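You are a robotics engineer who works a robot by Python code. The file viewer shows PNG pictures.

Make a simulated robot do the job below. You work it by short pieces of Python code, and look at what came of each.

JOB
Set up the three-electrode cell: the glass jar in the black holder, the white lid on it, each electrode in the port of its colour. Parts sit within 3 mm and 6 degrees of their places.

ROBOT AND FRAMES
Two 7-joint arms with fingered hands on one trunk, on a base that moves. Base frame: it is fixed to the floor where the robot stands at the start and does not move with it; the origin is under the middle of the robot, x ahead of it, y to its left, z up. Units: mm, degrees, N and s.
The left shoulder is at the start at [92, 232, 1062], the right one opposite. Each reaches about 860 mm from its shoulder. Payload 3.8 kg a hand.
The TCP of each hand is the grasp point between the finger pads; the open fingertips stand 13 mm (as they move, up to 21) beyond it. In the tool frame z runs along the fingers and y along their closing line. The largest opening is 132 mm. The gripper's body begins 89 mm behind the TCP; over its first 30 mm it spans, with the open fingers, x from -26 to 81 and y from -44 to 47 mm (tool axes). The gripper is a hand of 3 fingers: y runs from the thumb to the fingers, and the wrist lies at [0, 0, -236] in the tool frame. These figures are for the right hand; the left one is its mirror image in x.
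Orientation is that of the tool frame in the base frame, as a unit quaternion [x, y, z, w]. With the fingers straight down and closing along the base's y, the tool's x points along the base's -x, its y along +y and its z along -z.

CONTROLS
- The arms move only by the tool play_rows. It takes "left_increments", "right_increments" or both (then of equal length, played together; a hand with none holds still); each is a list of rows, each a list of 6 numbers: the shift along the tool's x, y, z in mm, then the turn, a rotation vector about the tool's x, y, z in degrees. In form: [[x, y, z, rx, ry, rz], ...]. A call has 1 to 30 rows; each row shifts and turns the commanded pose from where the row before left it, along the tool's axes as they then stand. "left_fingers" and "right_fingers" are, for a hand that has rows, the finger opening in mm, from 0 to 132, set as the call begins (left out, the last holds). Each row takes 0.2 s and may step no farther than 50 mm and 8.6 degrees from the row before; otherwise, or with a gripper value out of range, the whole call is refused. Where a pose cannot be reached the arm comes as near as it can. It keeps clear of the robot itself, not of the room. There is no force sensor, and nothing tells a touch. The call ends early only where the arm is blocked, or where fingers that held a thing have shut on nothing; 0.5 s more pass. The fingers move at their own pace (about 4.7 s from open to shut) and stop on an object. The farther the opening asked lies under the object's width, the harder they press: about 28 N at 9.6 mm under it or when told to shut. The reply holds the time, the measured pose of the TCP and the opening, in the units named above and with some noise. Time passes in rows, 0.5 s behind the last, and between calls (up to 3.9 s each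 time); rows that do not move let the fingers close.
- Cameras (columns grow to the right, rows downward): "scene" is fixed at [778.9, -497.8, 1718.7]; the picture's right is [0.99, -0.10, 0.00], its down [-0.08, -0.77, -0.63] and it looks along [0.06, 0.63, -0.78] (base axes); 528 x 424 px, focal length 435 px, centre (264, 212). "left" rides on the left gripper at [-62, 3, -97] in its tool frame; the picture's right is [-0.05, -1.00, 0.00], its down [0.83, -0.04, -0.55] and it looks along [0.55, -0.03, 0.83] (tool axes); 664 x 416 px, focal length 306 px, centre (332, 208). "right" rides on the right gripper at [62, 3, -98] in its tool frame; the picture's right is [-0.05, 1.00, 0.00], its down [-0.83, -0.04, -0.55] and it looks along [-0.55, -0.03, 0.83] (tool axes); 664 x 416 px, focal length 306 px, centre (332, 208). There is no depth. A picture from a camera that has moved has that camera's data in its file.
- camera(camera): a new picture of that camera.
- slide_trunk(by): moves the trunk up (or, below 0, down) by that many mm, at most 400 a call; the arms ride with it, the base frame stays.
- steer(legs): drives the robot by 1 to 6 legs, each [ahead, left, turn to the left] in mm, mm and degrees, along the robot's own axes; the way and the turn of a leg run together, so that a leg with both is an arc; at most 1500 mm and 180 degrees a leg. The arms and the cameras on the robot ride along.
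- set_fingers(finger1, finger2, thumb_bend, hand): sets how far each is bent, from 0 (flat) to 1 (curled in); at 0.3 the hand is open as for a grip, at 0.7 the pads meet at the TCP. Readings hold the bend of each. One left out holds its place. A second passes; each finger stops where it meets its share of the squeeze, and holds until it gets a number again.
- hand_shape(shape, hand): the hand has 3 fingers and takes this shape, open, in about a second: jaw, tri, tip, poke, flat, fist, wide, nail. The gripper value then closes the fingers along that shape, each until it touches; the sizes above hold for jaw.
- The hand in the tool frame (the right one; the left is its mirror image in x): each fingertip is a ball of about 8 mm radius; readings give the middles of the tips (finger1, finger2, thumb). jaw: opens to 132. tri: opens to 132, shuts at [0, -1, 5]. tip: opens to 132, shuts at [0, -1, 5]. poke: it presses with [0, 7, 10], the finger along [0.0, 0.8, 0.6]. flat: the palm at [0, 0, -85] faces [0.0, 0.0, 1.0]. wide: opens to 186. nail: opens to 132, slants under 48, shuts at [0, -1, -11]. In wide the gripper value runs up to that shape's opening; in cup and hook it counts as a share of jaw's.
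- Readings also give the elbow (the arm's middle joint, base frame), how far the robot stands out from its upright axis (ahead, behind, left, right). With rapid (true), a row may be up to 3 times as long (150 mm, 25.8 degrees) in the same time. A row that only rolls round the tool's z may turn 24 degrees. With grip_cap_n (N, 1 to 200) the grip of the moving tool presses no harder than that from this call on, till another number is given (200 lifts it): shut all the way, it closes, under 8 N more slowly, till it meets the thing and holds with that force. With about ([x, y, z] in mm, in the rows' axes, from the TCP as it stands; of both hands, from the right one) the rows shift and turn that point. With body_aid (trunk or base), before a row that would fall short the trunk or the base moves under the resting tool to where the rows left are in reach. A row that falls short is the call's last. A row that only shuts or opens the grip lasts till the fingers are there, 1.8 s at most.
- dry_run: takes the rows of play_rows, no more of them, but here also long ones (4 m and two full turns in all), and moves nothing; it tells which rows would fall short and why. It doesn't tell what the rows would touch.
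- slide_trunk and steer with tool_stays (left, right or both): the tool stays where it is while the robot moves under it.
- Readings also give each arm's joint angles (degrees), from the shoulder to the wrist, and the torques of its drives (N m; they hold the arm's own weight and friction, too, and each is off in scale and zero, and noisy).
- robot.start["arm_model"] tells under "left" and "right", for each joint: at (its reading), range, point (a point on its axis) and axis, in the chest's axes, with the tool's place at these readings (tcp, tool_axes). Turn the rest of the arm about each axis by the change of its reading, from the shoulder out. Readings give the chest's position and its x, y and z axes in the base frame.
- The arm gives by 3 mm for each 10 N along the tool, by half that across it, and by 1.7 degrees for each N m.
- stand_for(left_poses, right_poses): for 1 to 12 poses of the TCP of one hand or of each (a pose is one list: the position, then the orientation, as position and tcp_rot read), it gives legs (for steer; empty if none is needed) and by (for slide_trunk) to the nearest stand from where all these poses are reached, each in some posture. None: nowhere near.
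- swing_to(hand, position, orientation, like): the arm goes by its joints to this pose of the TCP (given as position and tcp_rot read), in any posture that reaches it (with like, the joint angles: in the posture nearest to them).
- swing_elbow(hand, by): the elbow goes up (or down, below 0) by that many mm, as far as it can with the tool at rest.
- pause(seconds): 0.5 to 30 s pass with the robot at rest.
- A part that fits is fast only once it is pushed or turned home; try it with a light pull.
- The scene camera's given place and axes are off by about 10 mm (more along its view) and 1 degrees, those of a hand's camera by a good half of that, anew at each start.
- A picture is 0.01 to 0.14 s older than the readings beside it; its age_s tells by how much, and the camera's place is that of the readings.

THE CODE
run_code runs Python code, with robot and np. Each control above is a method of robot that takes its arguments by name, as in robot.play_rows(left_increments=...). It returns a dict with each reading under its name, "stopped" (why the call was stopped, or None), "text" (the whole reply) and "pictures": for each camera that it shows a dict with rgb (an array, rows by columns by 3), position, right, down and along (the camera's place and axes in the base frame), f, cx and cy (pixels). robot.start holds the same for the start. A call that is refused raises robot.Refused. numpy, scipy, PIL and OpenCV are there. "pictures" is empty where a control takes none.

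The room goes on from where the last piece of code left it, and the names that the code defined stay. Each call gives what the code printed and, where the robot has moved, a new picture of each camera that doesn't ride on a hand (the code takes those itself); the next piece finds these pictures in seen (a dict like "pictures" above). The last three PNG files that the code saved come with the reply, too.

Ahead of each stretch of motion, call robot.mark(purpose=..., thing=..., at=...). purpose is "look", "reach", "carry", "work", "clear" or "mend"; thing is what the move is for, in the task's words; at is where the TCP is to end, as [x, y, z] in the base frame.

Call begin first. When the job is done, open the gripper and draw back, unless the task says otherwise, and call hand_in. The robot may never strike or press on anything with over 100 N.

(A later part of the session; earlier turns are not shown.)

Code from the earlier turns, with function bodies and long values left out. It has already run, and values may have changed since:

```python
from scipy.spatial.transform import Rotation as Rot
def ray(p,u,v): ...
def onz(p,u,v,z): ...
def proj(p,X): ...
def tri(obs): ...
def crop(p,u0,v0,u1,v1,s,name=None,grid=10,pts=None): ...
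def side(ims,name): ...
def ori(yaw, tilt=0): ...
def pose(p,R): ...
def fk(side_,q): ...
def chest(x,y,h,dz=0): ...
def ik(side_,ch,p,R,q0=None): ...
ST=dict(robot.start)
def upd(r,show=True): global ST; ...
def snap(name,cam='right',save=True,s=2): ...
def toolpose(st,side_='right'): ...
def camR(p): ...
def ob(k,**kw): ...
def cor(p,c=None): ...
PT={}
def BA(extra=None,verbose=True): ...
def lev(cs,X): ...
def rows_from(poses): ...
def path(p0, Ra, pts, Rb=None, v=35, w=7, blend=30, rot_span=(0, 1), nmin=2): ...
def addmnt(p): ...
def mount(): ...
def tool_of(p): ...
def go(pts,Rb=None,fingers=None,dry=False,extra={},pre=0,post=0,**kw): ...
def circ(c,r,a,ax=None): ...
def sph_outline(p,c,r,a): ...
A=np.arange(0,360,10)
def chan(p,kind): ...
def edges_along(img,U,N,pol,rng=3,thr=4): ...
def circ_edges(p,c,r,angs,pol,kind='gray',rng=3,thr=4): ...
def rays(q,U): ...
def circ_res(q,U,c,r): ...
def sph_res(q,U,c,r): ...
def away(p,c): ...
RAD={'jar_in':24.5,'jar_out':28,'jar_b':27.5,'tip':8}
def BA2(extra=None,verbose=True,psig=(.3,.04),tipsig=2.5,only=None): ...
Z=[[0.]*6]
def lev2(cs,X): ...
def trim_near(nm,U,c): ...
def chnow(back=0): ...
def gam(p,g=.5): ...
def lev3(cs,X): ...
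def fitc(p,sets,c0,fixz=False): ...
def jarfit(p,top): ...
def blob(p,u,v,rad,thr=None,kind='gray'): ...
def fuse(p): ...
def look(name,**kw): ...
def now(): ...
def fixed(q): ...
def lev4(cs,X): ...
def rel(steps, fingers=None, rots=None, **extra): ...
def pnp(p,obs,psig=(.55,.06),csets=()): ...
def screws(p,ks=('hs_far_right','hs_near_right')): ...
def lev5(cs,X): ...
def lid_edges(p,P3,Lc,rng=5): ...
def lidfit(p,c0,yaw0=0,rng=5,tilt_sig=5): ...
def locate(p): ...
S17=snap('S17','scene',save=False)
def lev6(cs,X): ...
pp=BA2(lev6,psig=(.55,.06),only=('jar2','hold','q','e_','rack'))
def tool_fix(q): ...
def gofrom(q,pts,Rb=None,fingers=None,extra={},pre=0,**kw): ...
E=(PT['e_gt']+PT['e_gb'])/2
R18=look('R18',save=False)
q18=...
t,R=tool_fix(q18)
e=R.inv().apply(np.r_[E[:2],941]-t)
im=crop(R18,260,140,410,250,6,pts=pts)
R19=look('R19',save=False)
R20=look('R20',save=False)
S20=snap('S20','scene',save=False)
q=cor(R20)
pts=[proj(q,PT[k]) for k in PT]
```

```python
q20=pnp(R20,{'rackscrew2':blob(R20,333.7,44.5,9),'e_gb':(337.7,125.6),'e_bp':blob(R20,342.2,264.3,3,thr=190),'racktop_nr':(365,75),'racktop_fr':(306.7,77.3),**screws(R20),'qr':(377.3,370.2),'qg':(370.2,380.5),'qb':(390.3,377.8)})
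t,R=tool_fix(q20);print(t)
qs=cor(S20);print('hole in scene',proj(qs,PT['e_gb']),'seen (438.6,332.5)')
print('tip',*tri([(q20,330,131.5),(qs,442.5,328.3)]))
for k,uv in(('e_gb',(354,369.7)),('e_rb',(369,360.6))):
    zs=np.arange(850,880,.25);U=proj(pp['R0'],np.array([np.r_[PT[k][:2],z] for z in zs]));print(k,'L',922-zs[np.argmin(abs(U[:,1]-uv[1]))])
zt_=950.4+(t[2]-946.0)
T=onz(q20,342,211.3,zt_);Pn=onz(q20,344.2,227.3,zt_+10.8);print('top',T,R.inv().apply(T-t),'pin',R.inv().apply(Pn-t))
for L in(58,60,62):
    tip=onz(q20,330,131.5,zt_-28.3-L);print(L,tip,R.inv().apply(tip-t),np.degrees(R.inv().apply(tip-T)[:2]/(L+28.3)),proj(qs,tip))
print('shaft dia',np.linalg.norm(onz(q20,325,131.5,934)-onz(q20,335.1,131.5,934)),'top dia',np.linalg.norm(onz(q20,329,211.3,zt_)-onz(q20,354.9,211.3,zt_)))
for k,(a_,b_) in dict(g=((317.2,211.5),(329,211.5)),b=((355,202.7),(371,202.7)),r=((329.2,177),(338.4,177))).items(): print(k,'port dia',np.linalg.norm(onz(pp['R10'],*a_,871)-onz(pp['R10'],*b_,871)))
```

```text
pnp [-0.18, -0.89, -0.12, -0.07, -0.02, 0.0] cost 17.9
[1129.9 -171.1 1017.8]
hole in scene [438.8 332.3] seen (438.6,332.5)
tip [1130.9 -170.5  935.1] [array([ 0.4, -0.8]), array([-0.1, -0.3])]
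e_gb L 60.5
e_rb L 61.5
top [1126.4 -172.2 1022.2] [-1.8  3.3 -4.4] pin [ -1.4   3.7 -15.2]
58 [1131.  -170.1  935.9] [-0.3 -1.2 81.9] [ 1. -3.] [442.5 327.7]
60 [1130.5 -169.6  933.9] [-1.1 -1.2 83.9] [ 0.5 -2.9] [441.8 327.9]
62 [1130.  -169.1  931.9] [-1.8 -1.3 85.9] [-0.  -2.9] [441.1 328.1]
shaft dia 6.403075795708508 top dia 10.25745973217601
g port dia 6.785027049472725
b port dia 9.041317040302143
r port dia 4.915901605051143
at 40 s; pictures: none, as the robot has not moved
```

```python
def upright(d_tool,yaw):
    Rn=ori(yaw);d=Rn.apply(d_tool/np.linalg.norm(d_tool));ax=np.cross(d,[0,0,-1]);return Rot.from_rotvec(ax/np.linalg.norm(ax)*np.arcsin(np.linalg.norm(ax)))*Rn
top_t=np.array([-1.8,3.3,-4.4]);tip_t=np.array([-.9,-1.2,83.5])
Rg=upright(tip_t-top_t,135);tg=PT['qg']+[0,0,4]-Rg.apply(tip_t);print(tg)
gofrom(q20,[t+[0,0,40],tg+[0,0,24],tg],Rg,v=28,blend=18,rot_span=(.1,.9))
R21=look('R21',save=False);S21=snap('S21','scene',save=False)
side([crop(R21,270,10,420,250,4),crop(gam(S21,.8),285,215,330,280,15)],'a.png')
side([crop(R21,305,105,360,160,16),crop(gam(R21,.7),318,186,362,236,16)],'b.png')
```

```text
[ 902.9   17.6 1028.1]
17 rows from [1129.9 -171.1 1017.8]
stopped None
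  time 43.9
  right_position [904.0, 17.2, 1027.9]
  right_tcp_rot [0.923, -0.384, -0.016, 0.021]
  right_grip_width 3.8
  right_fingertips [[11.8, 7.3, 5.4], [-11.8, 9.9, 4.7], [0.1, -9.5, 3.0]]
  right_bend [0.71, 0.69, 0.69]
  right_joint angles [102.8, 76.4, -62.7, 99.4, -74.7, 101.1, 61.5]
  right_joint torques [12.92, 5.72, 6.99, -1.45, 0.0, 0.03, 0.03]
  robot x, y, heading [419.2, -243.4, 57.6]
  chest position [430.7, -226.4, 1133.2]
R21 tool [ 904.1   17.8 1028.2] [134.93, 2.69, -1.38] age 0.045
at 44 s; pictures: scene, a.png, b.png
```

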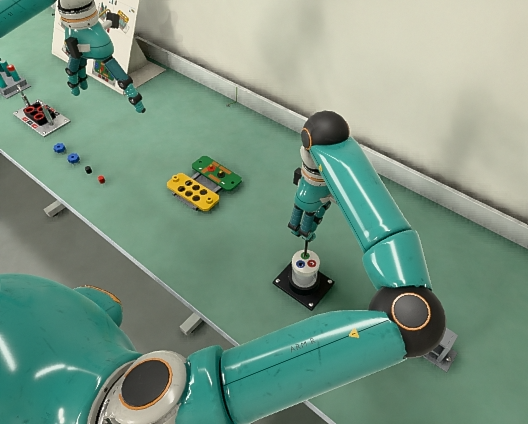

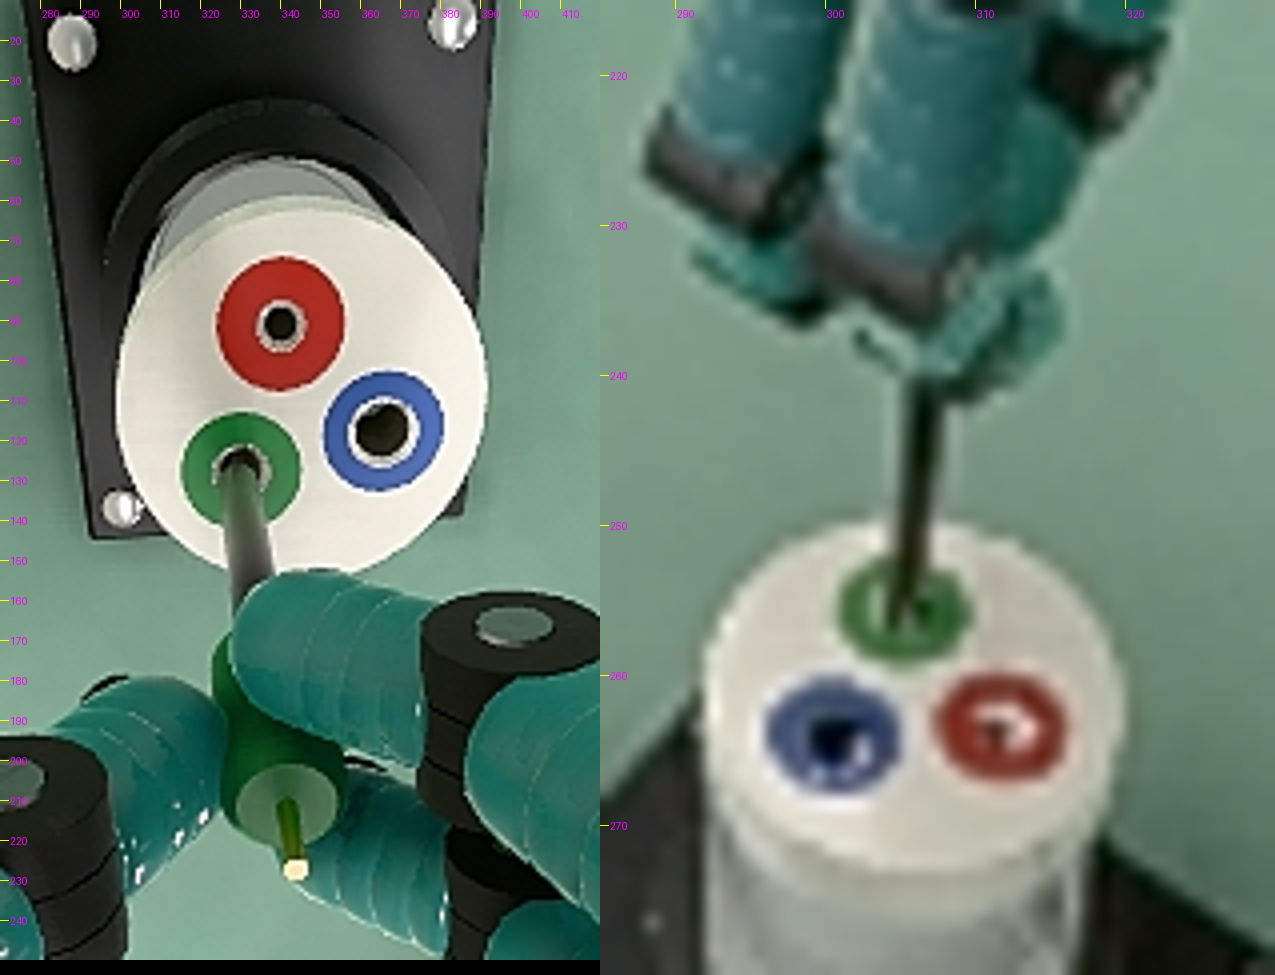

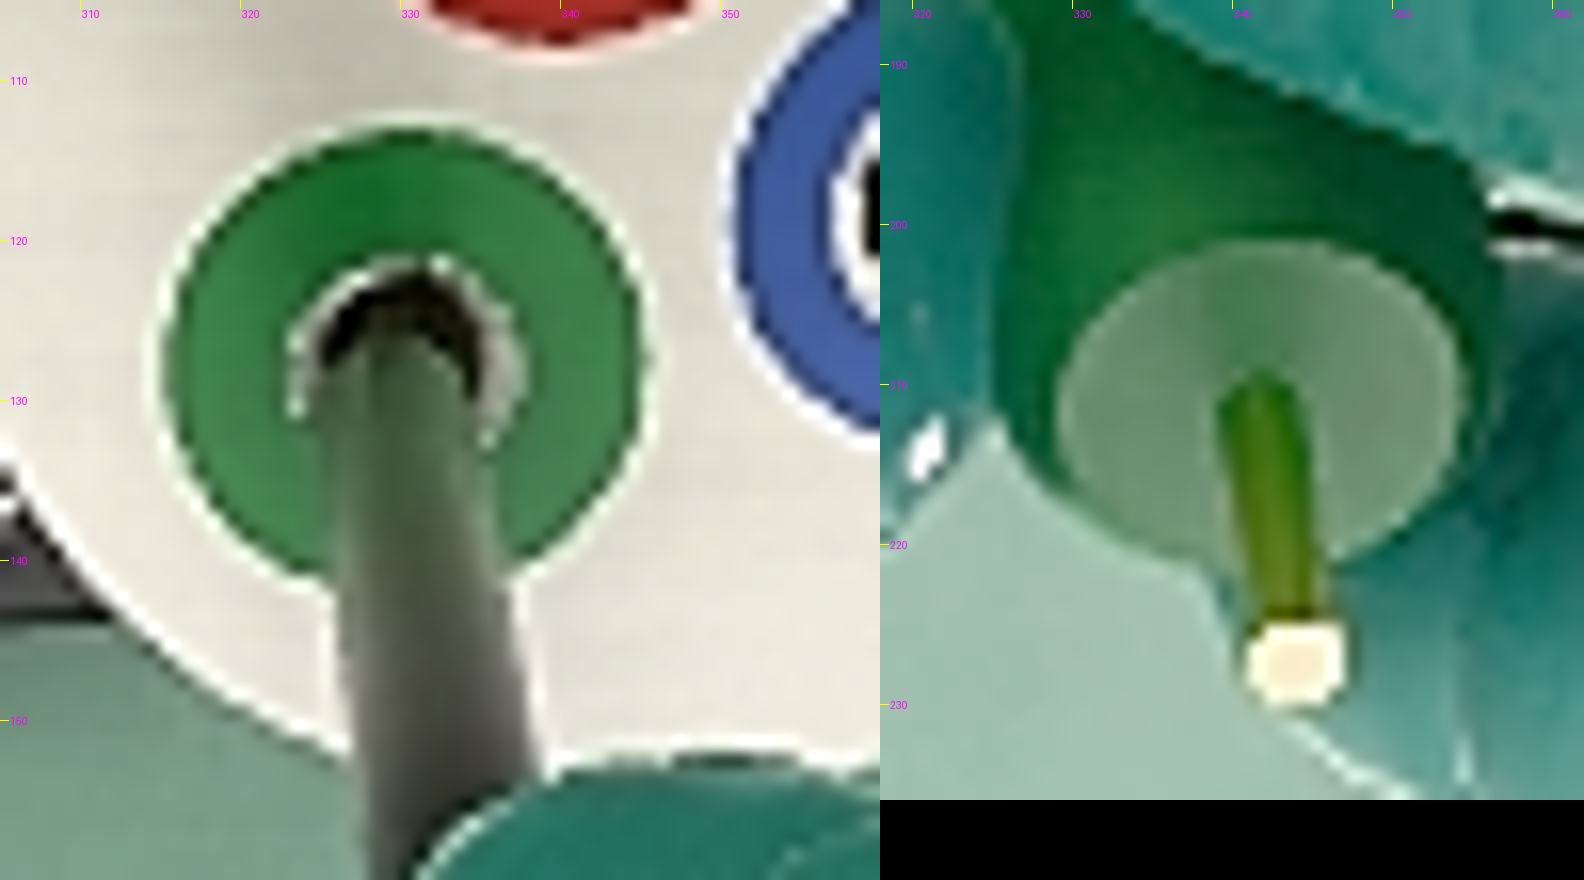

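```python
def lidpose(p,ks='bgr',rng=4):
    cs=[]
    for k in ks:
        c=PT['q'+k]
        for it in range(2):
            e=circ_edges(p,c,RAD['ring'],np.arange(0,360,12),+1,'min',rng=rng if it==0 else 1.5,thr=20);c,_=fitc(p,[(e,RAD['ring'])],c,True)
        e=e[abs(circ_res(cor(p),e,c,RAD['ring']))<.7];cs.append((e,PT['q'+k],RAD['ring']))
    print([len(c[0]) for c in cs],end=' ')
    return pnp(p,{},csets=cs)
q21=lidpose(R21);t,R=tool_fix(q21);print(t)
print('screws',{k:(proj(q21,PT[k])-uv).round(1).tolist() for k,uv in screws(R21).items()})
print('tip-port',(t+R.apply(tip_t)-PT['qg']).round(2).tolist(),'top-port',(t+R.apply(top_t)-PT['qg']).round(2).tolist())
for h in (2,4,6):
    tip=onz(q21,329.9,130.8,PT['qg'][2]+h);print(h,(tip-PT['qg']).round(2).tolist(),proj(cor(S21),tip))
# shaft line in the scene picture
g=chan(S21,'gray');g0=chan(S17,'gray');qs=cor(S21)
for v in (243,245,247,249,250,251):
    us=np.arange(301,311);w=np.clip(1-g[v,us]/g0[v,us]*(g0[v,[301,310]].mean()/g[v,[301,310]].mean()),0,1);u=((us+.5)*w).sum()/w.sum()
    line=np.array([t+R.apply(tip_t+(top_t-tip_t)*s) for s in np.linspace(0,1,200)]);U=proj(qs,line);print(v,round(u,2),'model',round(U[np.argmin(abs(U[:,1]-v-.5)),0],2))
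```

```text
[30, 26, 30] pnp [0.61, 0.51, 0.19, -0.02, 0.02, 0.01] cost 4.6
[ 903.2   17.8 1028.4]
screws {'hs_far_right': [-0.0, 0.4], 'hs_near_right': [-0.0, 0.1]}
tip-port [-0.03, 0.64, 4.38] top-port [0.32, 0.22, 92.4]
2 [-0.37, 1.04, 2.0] [305.  254.8]
4 [0.22, 0.54, 4.0] [305.3 254.4]
6 [0.8, 0.05, 6.0] [305.7 254. ]
243 306.52 model 306.35
245 306.49 model 306.14
247 306.27 model 305.93
249 305.86 model 305.71
250 305.92 model 305.61
251 305.79 model 305.51
at 44 s; pictures: none, as the robot has not moved
```

```python
rel([[-.3,-.5,-1.5],[0,0,-2.5],[0,0,-3],[0,0,-4],[0,0,-5]])
R22=look('R22',save=False)
p1=blob(R21,344,227.4,4.5,thr=220);p2=blob(R22,344,227.4,4.5,thr=220);print(p1,p2)
q22=lidpose(R22);t,R=tool_fix(q22);d_tip=t+R.apply(tip_t)-PT['qg'];d_top=t+R.apply(top_t)-PT['qg'];print(d_tip,d_top)
ims=[crop(R22,290,70,410,250,5)]
if np.hypot(*np.subtract(p1,p2))<2:
    c=-(d_tip+d_top)[:2]/2;dz=-(d_top[2]-28.3)+.5;print(c,dz)
    rel([np.r_[c*a,dz*b] for a,b in zip([.5,.5,0,0,0,0,0],[.13,.17,.19,.19,.16,.1,.06])])
    R23=look('R23',save=False);S23=snap('S23','scene',save=False);print(blob(R23,344,227.4,4.5,thr=220))
    ims+=[crop(R23,270,70,410,250,5),crop(S23,285,225,330,295,12)]
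side(ims,'a.png')
```

```text
stopped None
  time 45.2
  right_position [903.0, 16.1, 1013.3]
  right_tcp_rot [0.923, -0.384, -0.016, 0.021]
  right_grip_width 3.9
  right_fingertips [[11.8, 7.3, 5.4], [-11.8, 9.9, 4.7], [0.1, -9.5, 3.0]]
  right_bend [0.71, 0.69, 0.69]
  right_joint angles [101.1, 76.7, -63.0, 100.8, -75.6, 99.4, 61.8]
  right_joint torques [13.16, 5.87, 7.04, -1.28, 0.04, 0.03, 0.1]
  robot x, y, heading [419.3, -243.4, 57.6]
  chest position [430.7, -226.4, 1133.2]
R22 tool [ 902.6   17.3 1013.7] [134.93, 2.66, -1.35] age 0.042
(344.03, 227.65) (344.03, 227.53)
[30, 27, 30] pnp [0.55, -0.42, -0.02, 0.02, 0.02, 0.01] cost 3.4
[ -0.7  -0.6 -10.5] [-0.5 -1.  77.5]
[0.6 0.8] -48.69427965692519
stopped None
  time 46.9
  right_position [902.5, 18.2, 964.4]
  right_tcp_rot [0.923, -0.384, -0.016, 0.021]
  right_grip_width 2.9
  right_fingertips [[11.8, 7.3, 5.4], [-11.8, 9.9, 4.7], [-0.5, -10.4, 3.6]]
  right_bend [0.7, 0.69, 0.69]
  right_joint angles [95.9, 76.2, -64.5, 102.8, -79.4, 93.9, 62.0]
  right_joint torques [13.1, 5.69, 7.19, -1.1, 0.05, 0.0, 0.06]
  robot x, y, heading [419.2, -243.4, 57.6]
  chest position [430.7, -226.4, 1133.2]
R23 tool [902.7  18.1 964.4] [134.92, 2.65, -1.37] age 0.039
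(342.0, 226.77)
at 47 s; pictures: scene, a.png
```

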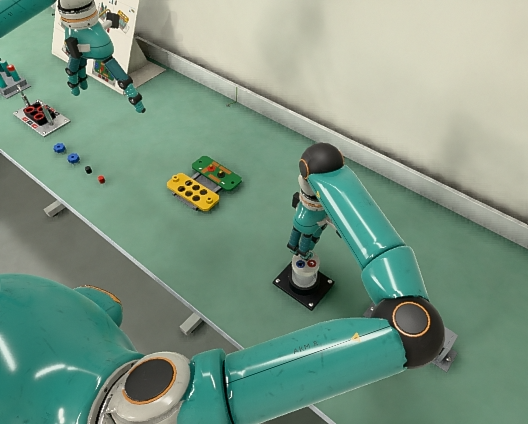

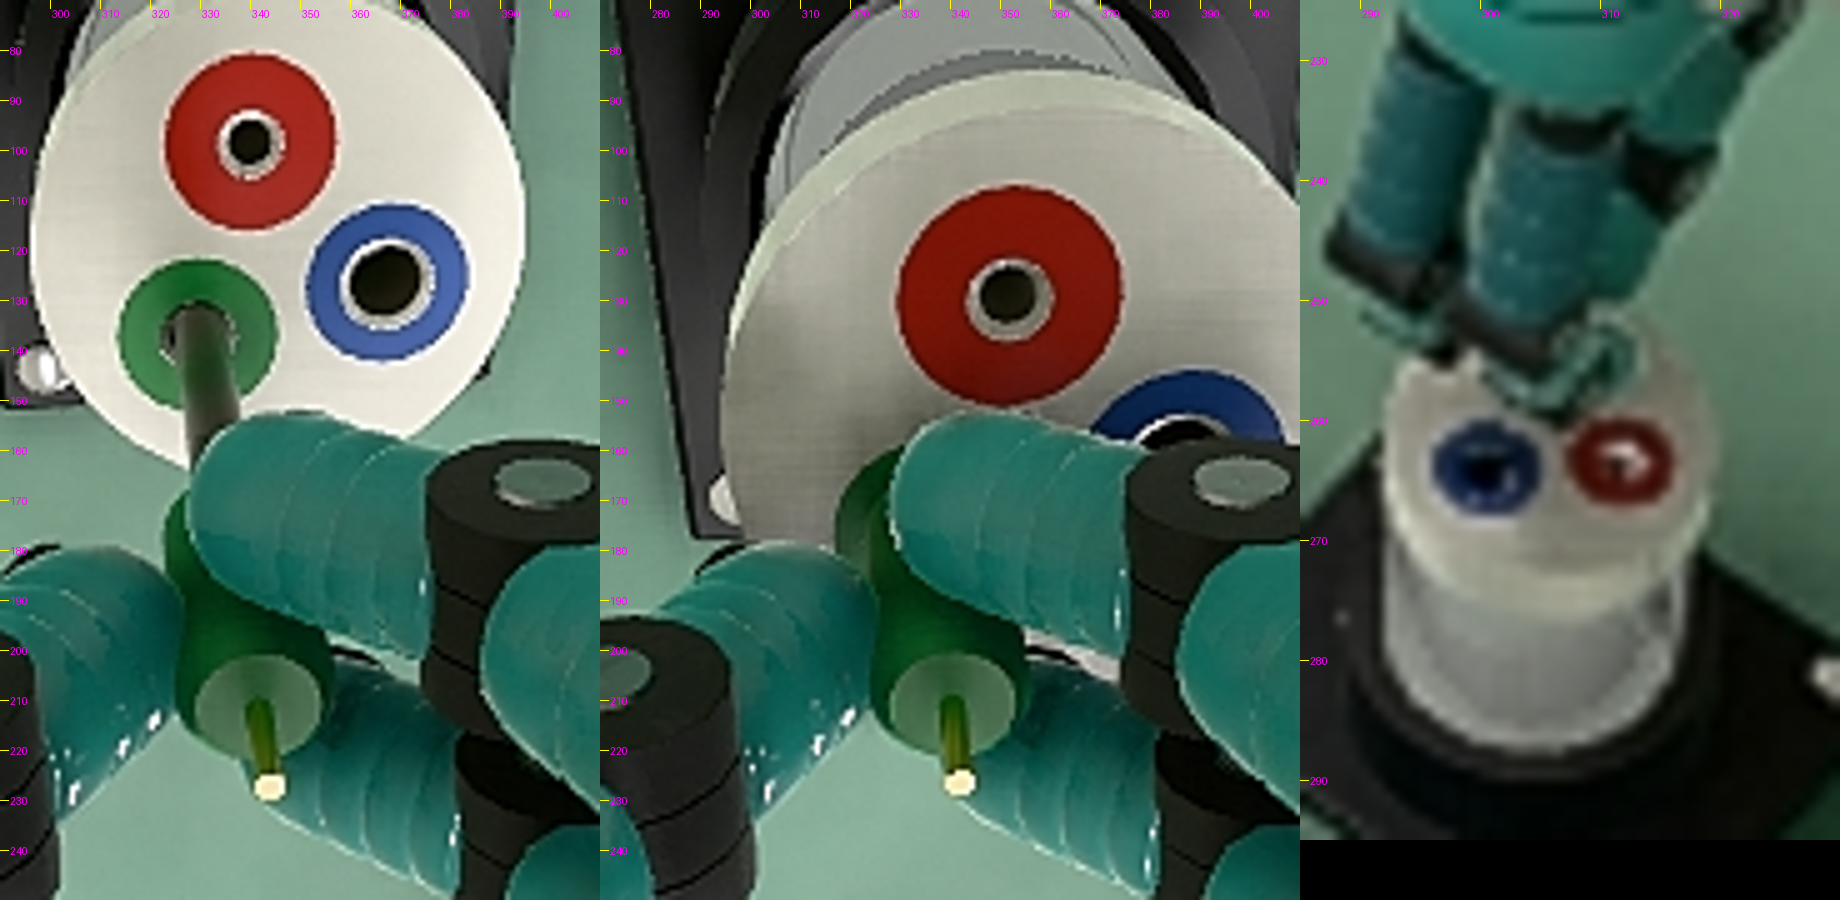

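```python
robot.mark(purpose='clear',thing='green electrode',at=[902.5,18,1002])
rel([[0,0,0],[0,0,0],[0,0,0],[0,0,0],[0,0,4],[0,0,12],[0,0,14],[0,0,8]],fingers=24,grip_cap_n=12)
R24=look('R24',save=False)
E=(PT['e_bt']+PT['e_bb'])/2;tg=np.r_[E[:2],945.5]-ori(97).apply([-1.1,2.9,0]);print(tg)
robot.mark(purpose='reach',thing='blue electrode',at=[float(v) for v in tg])
assert ST['right_grip_width']>18
go([[960,-25,1010],tg+[0,0,48],tg+[0,0,30]],ori(97),blend=25,rot_span=(.05,.9))
R25=look('R25');S25=snap('S25','scene',save=False)
side([crop(R24,270,40,410,220,5),crop(S25,270,235,345,315,10)],'a.png')
```

```text
stopped None
  time 50.0
  right_position [903.8, 18.1, 1001.4]
  right_tcp_rot [0.923, -0.383, -0.017, 0.021]
  right_grip_width 24.6
  right_fingertips [[11.7, 20.4, 5.4], [-11.7, 20.3, 4.9], [-0.4, -21.2, 4.5]]
  right_bend [0.62, 0.63, 0.63]
  right_joint angles [100.3, 76.5, -64.6, 101.0, -76.3, 97.4, 61.5]
  right_joint torques [13.42, 5.41, 7.21, -1.23, 0.03, 0.15, 0.08]
  robot x, y, heading [419.2, -243.4, 57.6]
  chest position [430.0, -227.6, 1132.4]
R24 tool [ 903.5   18.3 1001.6] [134.95, 2.72, -1.49] age 0.05
[1066.3 -109.4  945.5]
9 rows
stopped None
  time 52.1
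  right_position [1067.1, -111.2, 975.5]
  right_tcp_rot [0.749, -0.663, 0.003, -0.001]
  right_grip_width 24.6
  right_fingertips [[11.7, 20.4, 5.4], [-11.7, 20.3, 4.9], [-0.4, -21.2, 4.5]]
  right_bend [0.62, 0.63, 0.63]
  right_joint angles [87.7, 98.3, -65.2, 93.7, -77.7, 89.5, 68.2]
  right_joint torques [9.75, 7.48, 6.96, -1.82, -0.07, 0.09, 0.06]
  robot x, y, heading [419.2, -243.4, 57.6]
  chest position [430.0, -227.5, 1132.4]
["right joints allow a turn about the tool's z of: [100.0, -240.0]"]
R25 tool [1067.  -110.6  975.1] [96.99, -0.35, -0.12] age 0.029
at 52 s; pictures: scene, R25.png, a.png
```

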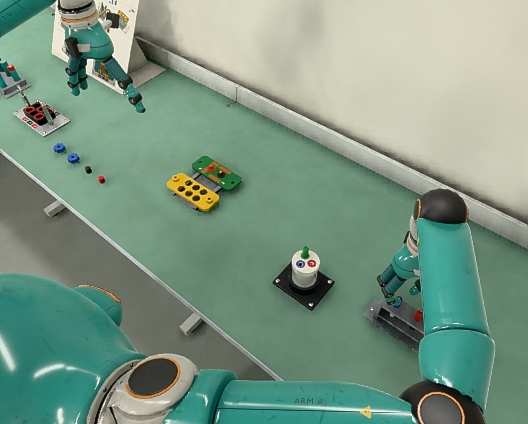

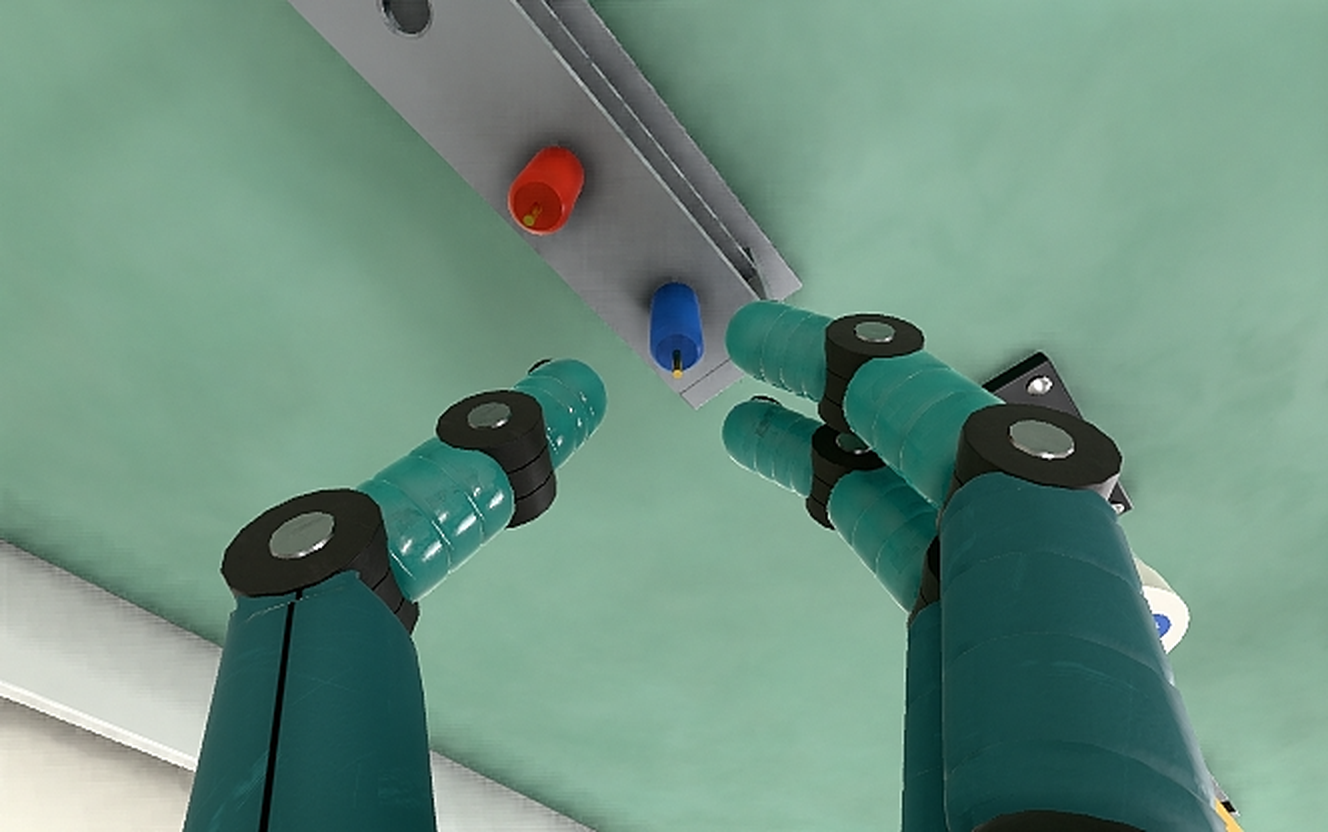

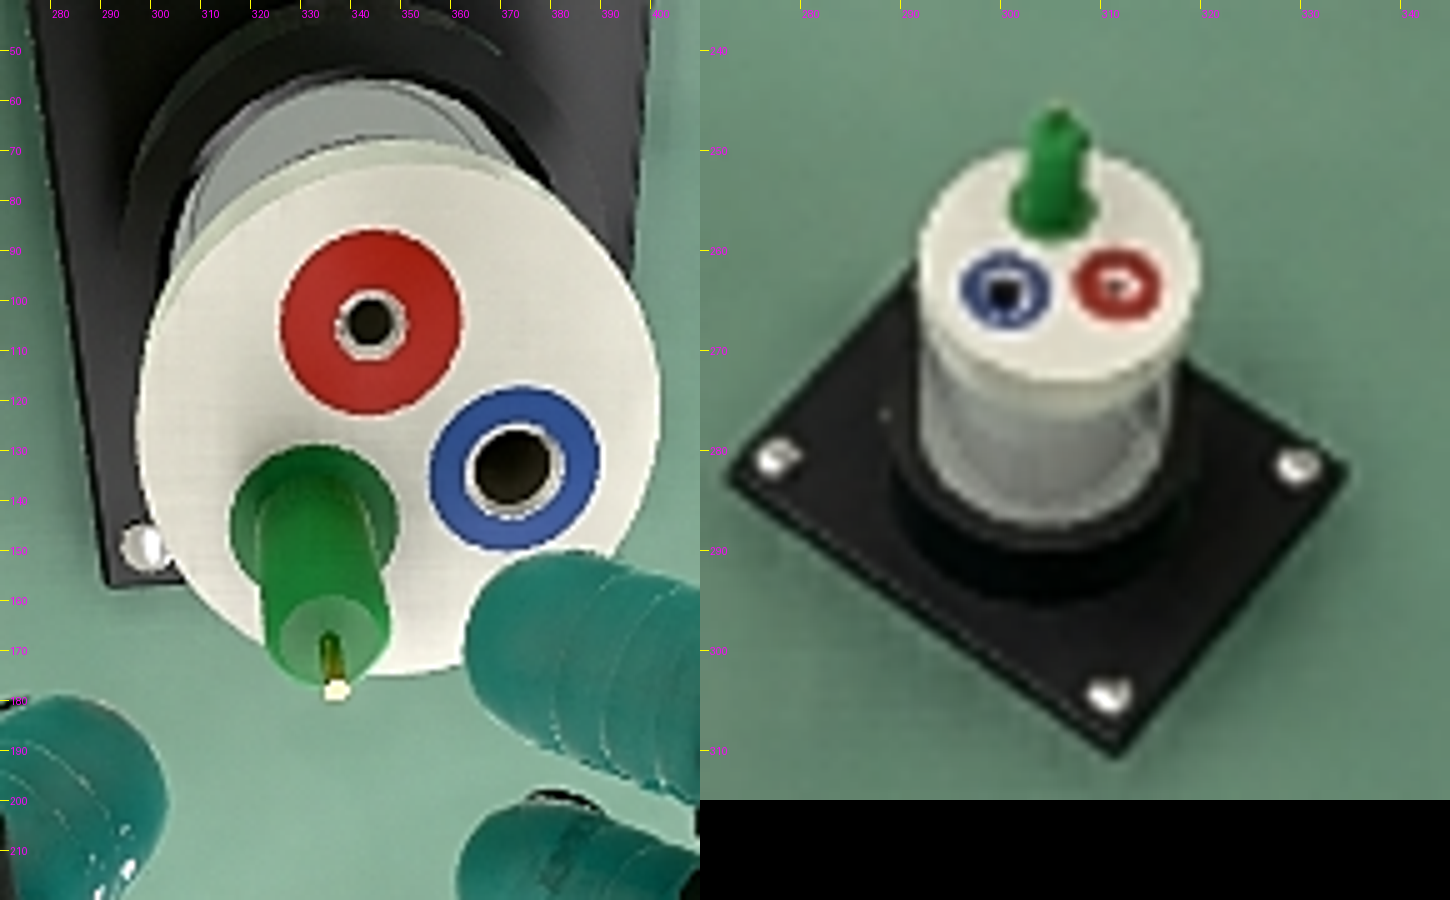

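```python
q24=lidpose(R24,'br');print('screws',{k:(proj(q24,PT[k])-uv).round(1).tolist() for k,uv in screws(R24).items()})
uv=blob(R24,337.3,178,4,thr=235);print('green pin vs port',onz(q24,337.3,178,PT['qg'][2]+39.2)-PT['qg'],'top',onz(q24,336,168,PT['qg'][2]+28.4)-PT['qg'])
q=cor(R25);pts=[proj(q,PT[k]) for k in PT]
side([crop(gam(R25,.7),316,132,362,210,11,pts=pts),crop(gam(R25,.7),245,65,300,125,11,pts=pts),crop(R25,500,175,540,210,10,pts=pts)],'a.png')
```

```text
[30, 30] pnp [0.54, -0.47, -0.12, 0.02, 0.01, 0.01] cost 2.6
screws {'hs_far_right': [-0.1, 0.5], 'hs_near_right': [-0.0, 0.2]}
green pin vs port [ 0.7 -0.2 39.2] top [ 0.3 -0.  28.4]
at 52 s; pictures: a.png
```

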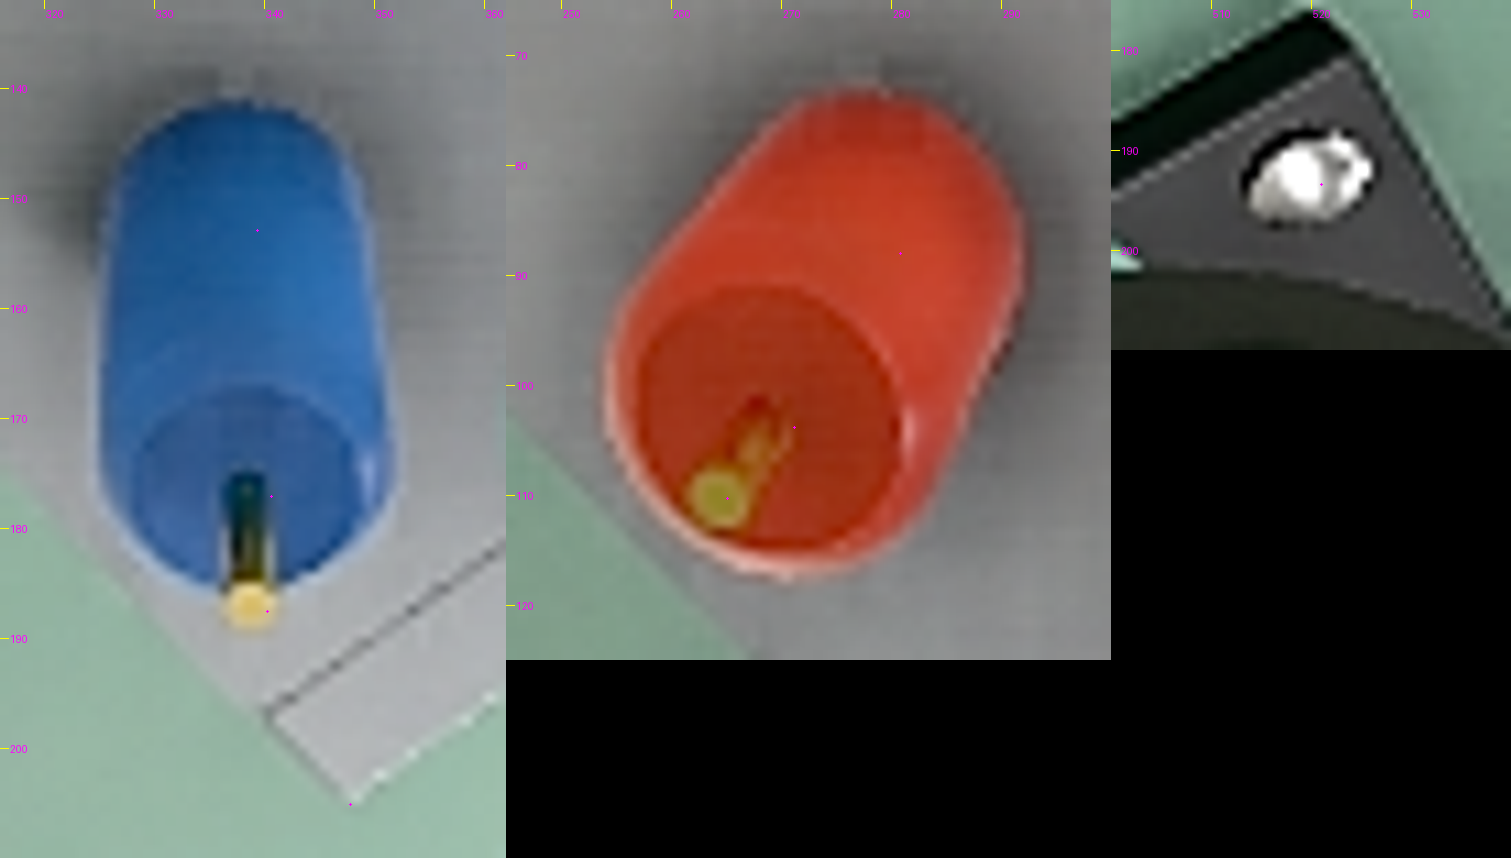

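```python
ob('e_bt',R25=(338.4,176.4));ob('e_bp',R25=(338.7,187));ob('e_rt',R25=(268.7,103));ob('e_rp',R25=(264.4,110.2));ob('racktopfl',R25=(348,205));ob('hs_near_right',R25=(519.9,192.7))
ob('e_bp',R20=blob(R20,342.2,264.3,3,thr=190));ob('rackscrew2',R20=blob(R20,333.7,44.5,9),R18=blob(R18,334.5,59,11))
ob('e_gp',R18=blob(R18,342,225.5,4.5,thr=220));ob('e_rp',R18=blob(R18,344.2,305.6,4,thr=200));ob('e_gt',R18=(341.3,210.2))
for k,uv in {**screws(R20),'qr':(377.3,370.2),'qg':(370.2,380.5),'qb':(390.3,377.8)}.items(): ob(k,R20=uv)
def lev7(cs,X): return np.concatenate([lev6(cs,X)]+[(X['e_'+k+'p']-X['e_'+k+'t'])[:2]/.15 for k in 'bgr'])
pp=BA2(lev7,psig=(.55,.06),verbose=False);print({k:PT[k].round(1).tolist() for k in PT if k.startswith(('e_','q'))})
E=(PT['e_bt']*2+PT['e_bb'])/3;ztop=PT['e_bt'][2];tg=np.r_[E[:2],ztop-4.5]-ori(97).apply([-1.1,2.9,0]);print(tg)
t18,Rr=tool_fix(pp['R18']);print('green was at',Rr.inv().apply(PT['e_gt']-t18))
gofrom(pp['R25'],[tg+[0,0,16],tg],ori(97),fingers=19,v=12,blend=8)
R26=look('R26',save=False)
q=cor(R26);pts=[proj(q,PT[k]) for k in PT]
side([crop(gam(R26,.7),230,70,410,260,5,pts=pts),crop(gam(R26,.7),318,186,362,236,16)],'a.png')
```

```text
scene [-5.44, -1.65, 8.93, 0.58, -0.84, 0.58] +- [2.79, 2.58, 1.27, 0.14, 0.15, 0.1]
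left [-1.58, 3.44, 7.55, -0.12, 0.26, 0.24] +- [1.32, 2.05, 1.33, 0.29, 0.15, 0.13]
right [-1.29, -1.01, -8.54, -0.38, 0.38, 0.11] +- [0.32, 0.45, 0.8, 0.05, 0.06, 0.06]
cost 118.5 {'jar_in': 23.92, 'jar_out': 27.16, 'jar_b': 27.01, 'tip': 8.14, 'h_in': 29.28, 'h_out': 34.89, 'lid': 29.03, 'ring': 9.69, 'cb': 5.73, 'cg': 4.77, 'cr': 3.8, 'head': 6.3}
{'qb': [886.8, -3.1, 940.2], 'qg': [899.5, 16.6, 940.2], 'qr': [910.2, -4.3, 940.2], 'e_gb': [1127.3, -173.0, 922.1], 'e_rb': [1095.3, -140.9, 922.2], 'e_bb': [1063.8, -108.9, 922.2], 'e_bt': [1063.8, -109.0, 950.5], 'e_rt': [1095.4, -141.0, 950.6], 'e_gt': [1127.0, -173.0, 950.6], 'e_bp': [1063.8, -109.1, 960.8], 'e_rp': [1095.4, -141.0, 960.8], 'e_gp': [1127.0, -173.0, 960.8]}
[1066.8 -109.7  946. ]
green was at [-0.8  3.1 -4.9]
4 rows from [1066.5 -110.5  975.5]
stopped None
  time 53.2
  right_position [1066.2, -108.4, 948.4]
  right_tcp_rot [0.749, -0.662, 0.0, 0.003]
  right_grip_width 18.9
  right_fingertips [[12.0, 16.9, 4.6], [-11.5, 17.7, 4.6], [0.1, -18.6, 4.2]]
  right_bend [0.64, 0.65, 0.64]
  right_joint angles [84.8, 97.5, -66.2, 94.0, -78.2, 85.7, 68.3]
  right_joint torques [9.67, 8.32, 7.05, -1.45, -0.06, 0.01, 0.09]
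  robot x, y, heading [419.2, -243.4, 57.6]
  chest position [430.1, -227.5, 1132.4]
R26 tool [1066.1 -108.5  947.9] [97.01, 0.11, -0.19] age 0.027
at 53 s; pictures: scene, a.png
```

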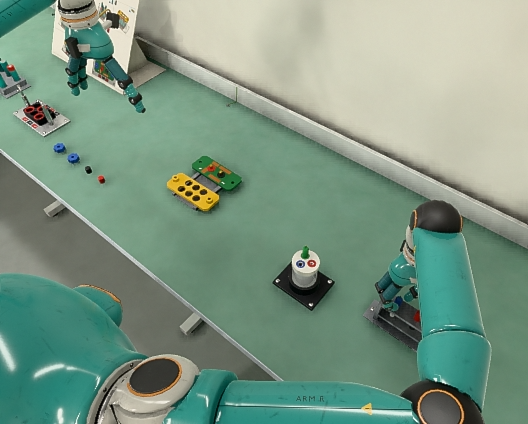

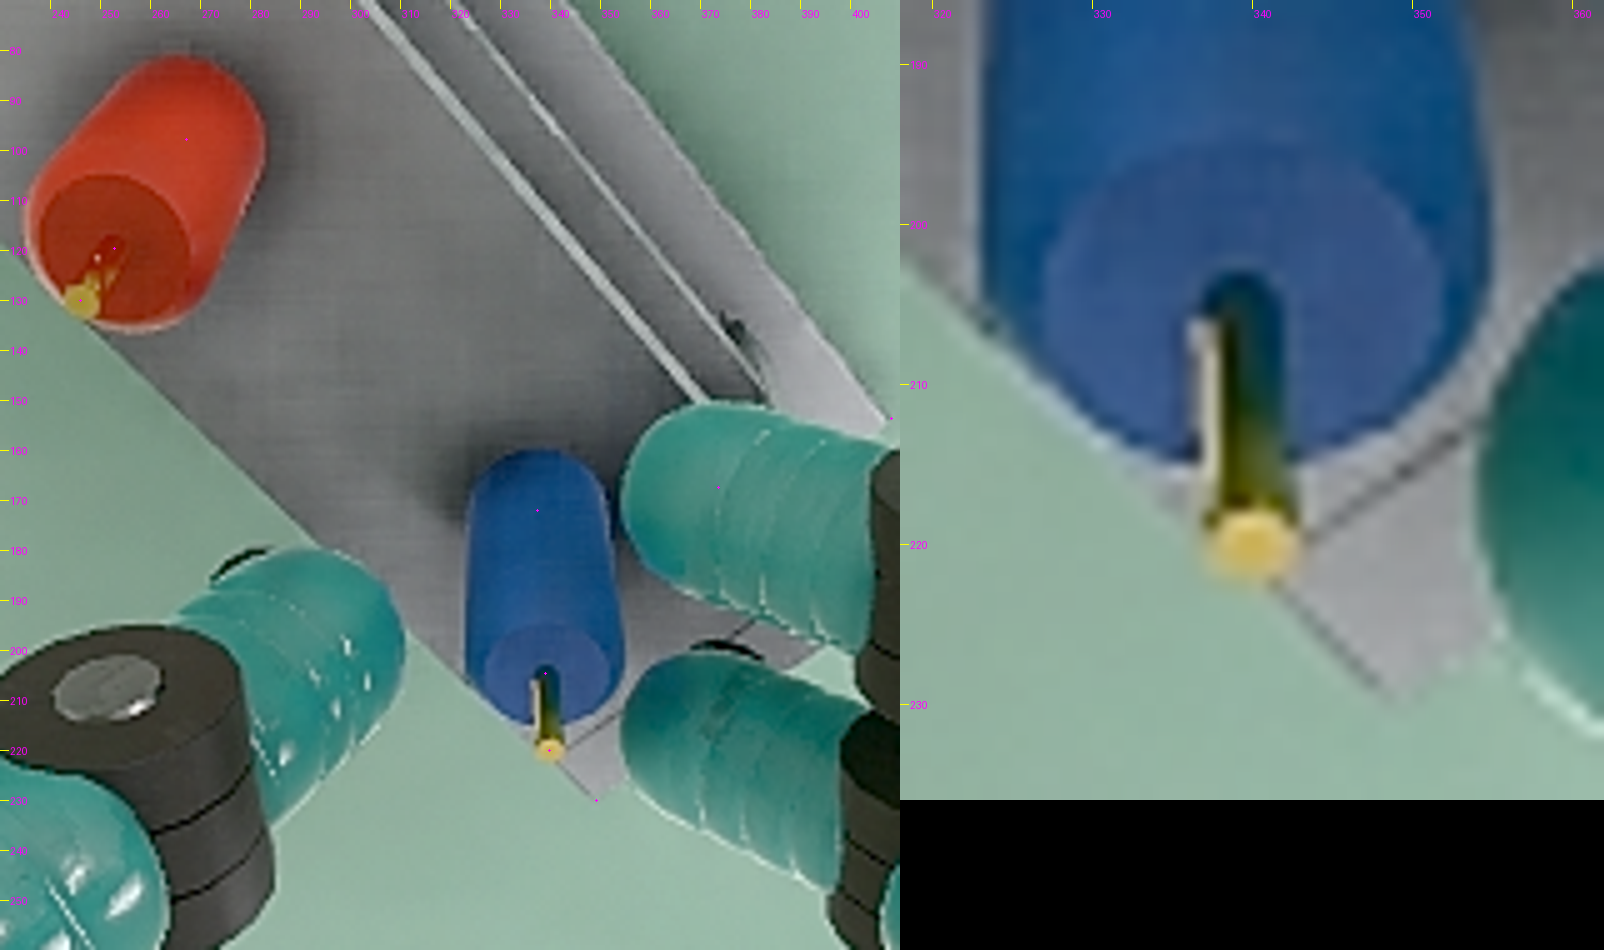

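```python
rel([[.5,-.8,-1.7]]+[[0,0,0]]*4,fingers=0,grip_cap_n=6)
R27=look('R27',save=False)
side([crop(gam(R27,.7),230,70,410,260,5),crop(gam(R27,.7),318,186,362,236,16)],'a.png')
if 1<ST['right_grip_width']<6:
    robot.mark(purpose='carry',thing='blue electrode',at=[890,-4,964])
    rel([[0,0,d] for d in (3,7,10,12,12,12,11,7)])
    R28=look('R28',save=False);S28=snap('S28','scene',save=False)
    side([crop(R28,312,108,356,166,14),crop(gam(R28,.7),318,186,362,236,14),crop(gam(S28,.8),385,270,425,320,16)],'b.png')
    q=cor(R28);crop(R28,200,0,620,330,3,'c.png',pts=[proj(q,PT[k]) for k in PT])
```

```text
stopped None
  time 54.6
  right_position [1066.3, -108.6, 946.5]
  right_tcp_rot [0.75, -0.662, 0.0, 0.002]
  right_grip_width 2.1
  right_fingertips [[11.6, 7.0, 4.8], [-12.0, 8.3, 5.0], [0.6, -9.7, 3.6]]
  right_bend [0.7, 0.7, 0.69]
  right_joint angles [84.6, 97.5, -66.3, 94.2, -78.3, 85.4, 68.3]
  right_joint torques [9.59, 8.23, 7.04, -1.62, -0.02, 0.08, 0.07]
  robot x, y, heading [419.3, -243.4, 57.6]
  chest position [430.0, -227.5, 1132.4]
R27 tool [1066.1 -109.2  946.9] [97.07, 0.1, -0.15] age 0.024
stopped None
  time 56.7
  right_position [1066.9, -111.3, 1019.7]
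  right_tcp_rot [0.75, -0.662, 0.0, 0.002]
  right_grip_width 0.5
  right_fingertips [[11.6, 7.0, 4.8], [-12.0, 8.9, 4.8], [0.6, -9.7, 3.6]]
  right_bend [0.7, 0.7, 0.7]
  right_joint angles [90.9, 98.0, -61.5, 90.9, -76.7, 96.8, 67.5]
  right_joint torques [9.74, 7.47, 7.0, -1.44, -0.02, 0.11, 0.09]
  robot x, y, heading [419.2, -243.4, 57.6]
  chest position [430.0, -227.5, 1132.4]
R28 tool [1066.9 -111.2 1019.9] [97.06, 0.19, -0.06] age 0.037
at 57 s; pictures: scene, a.png, b.png, c.png
```

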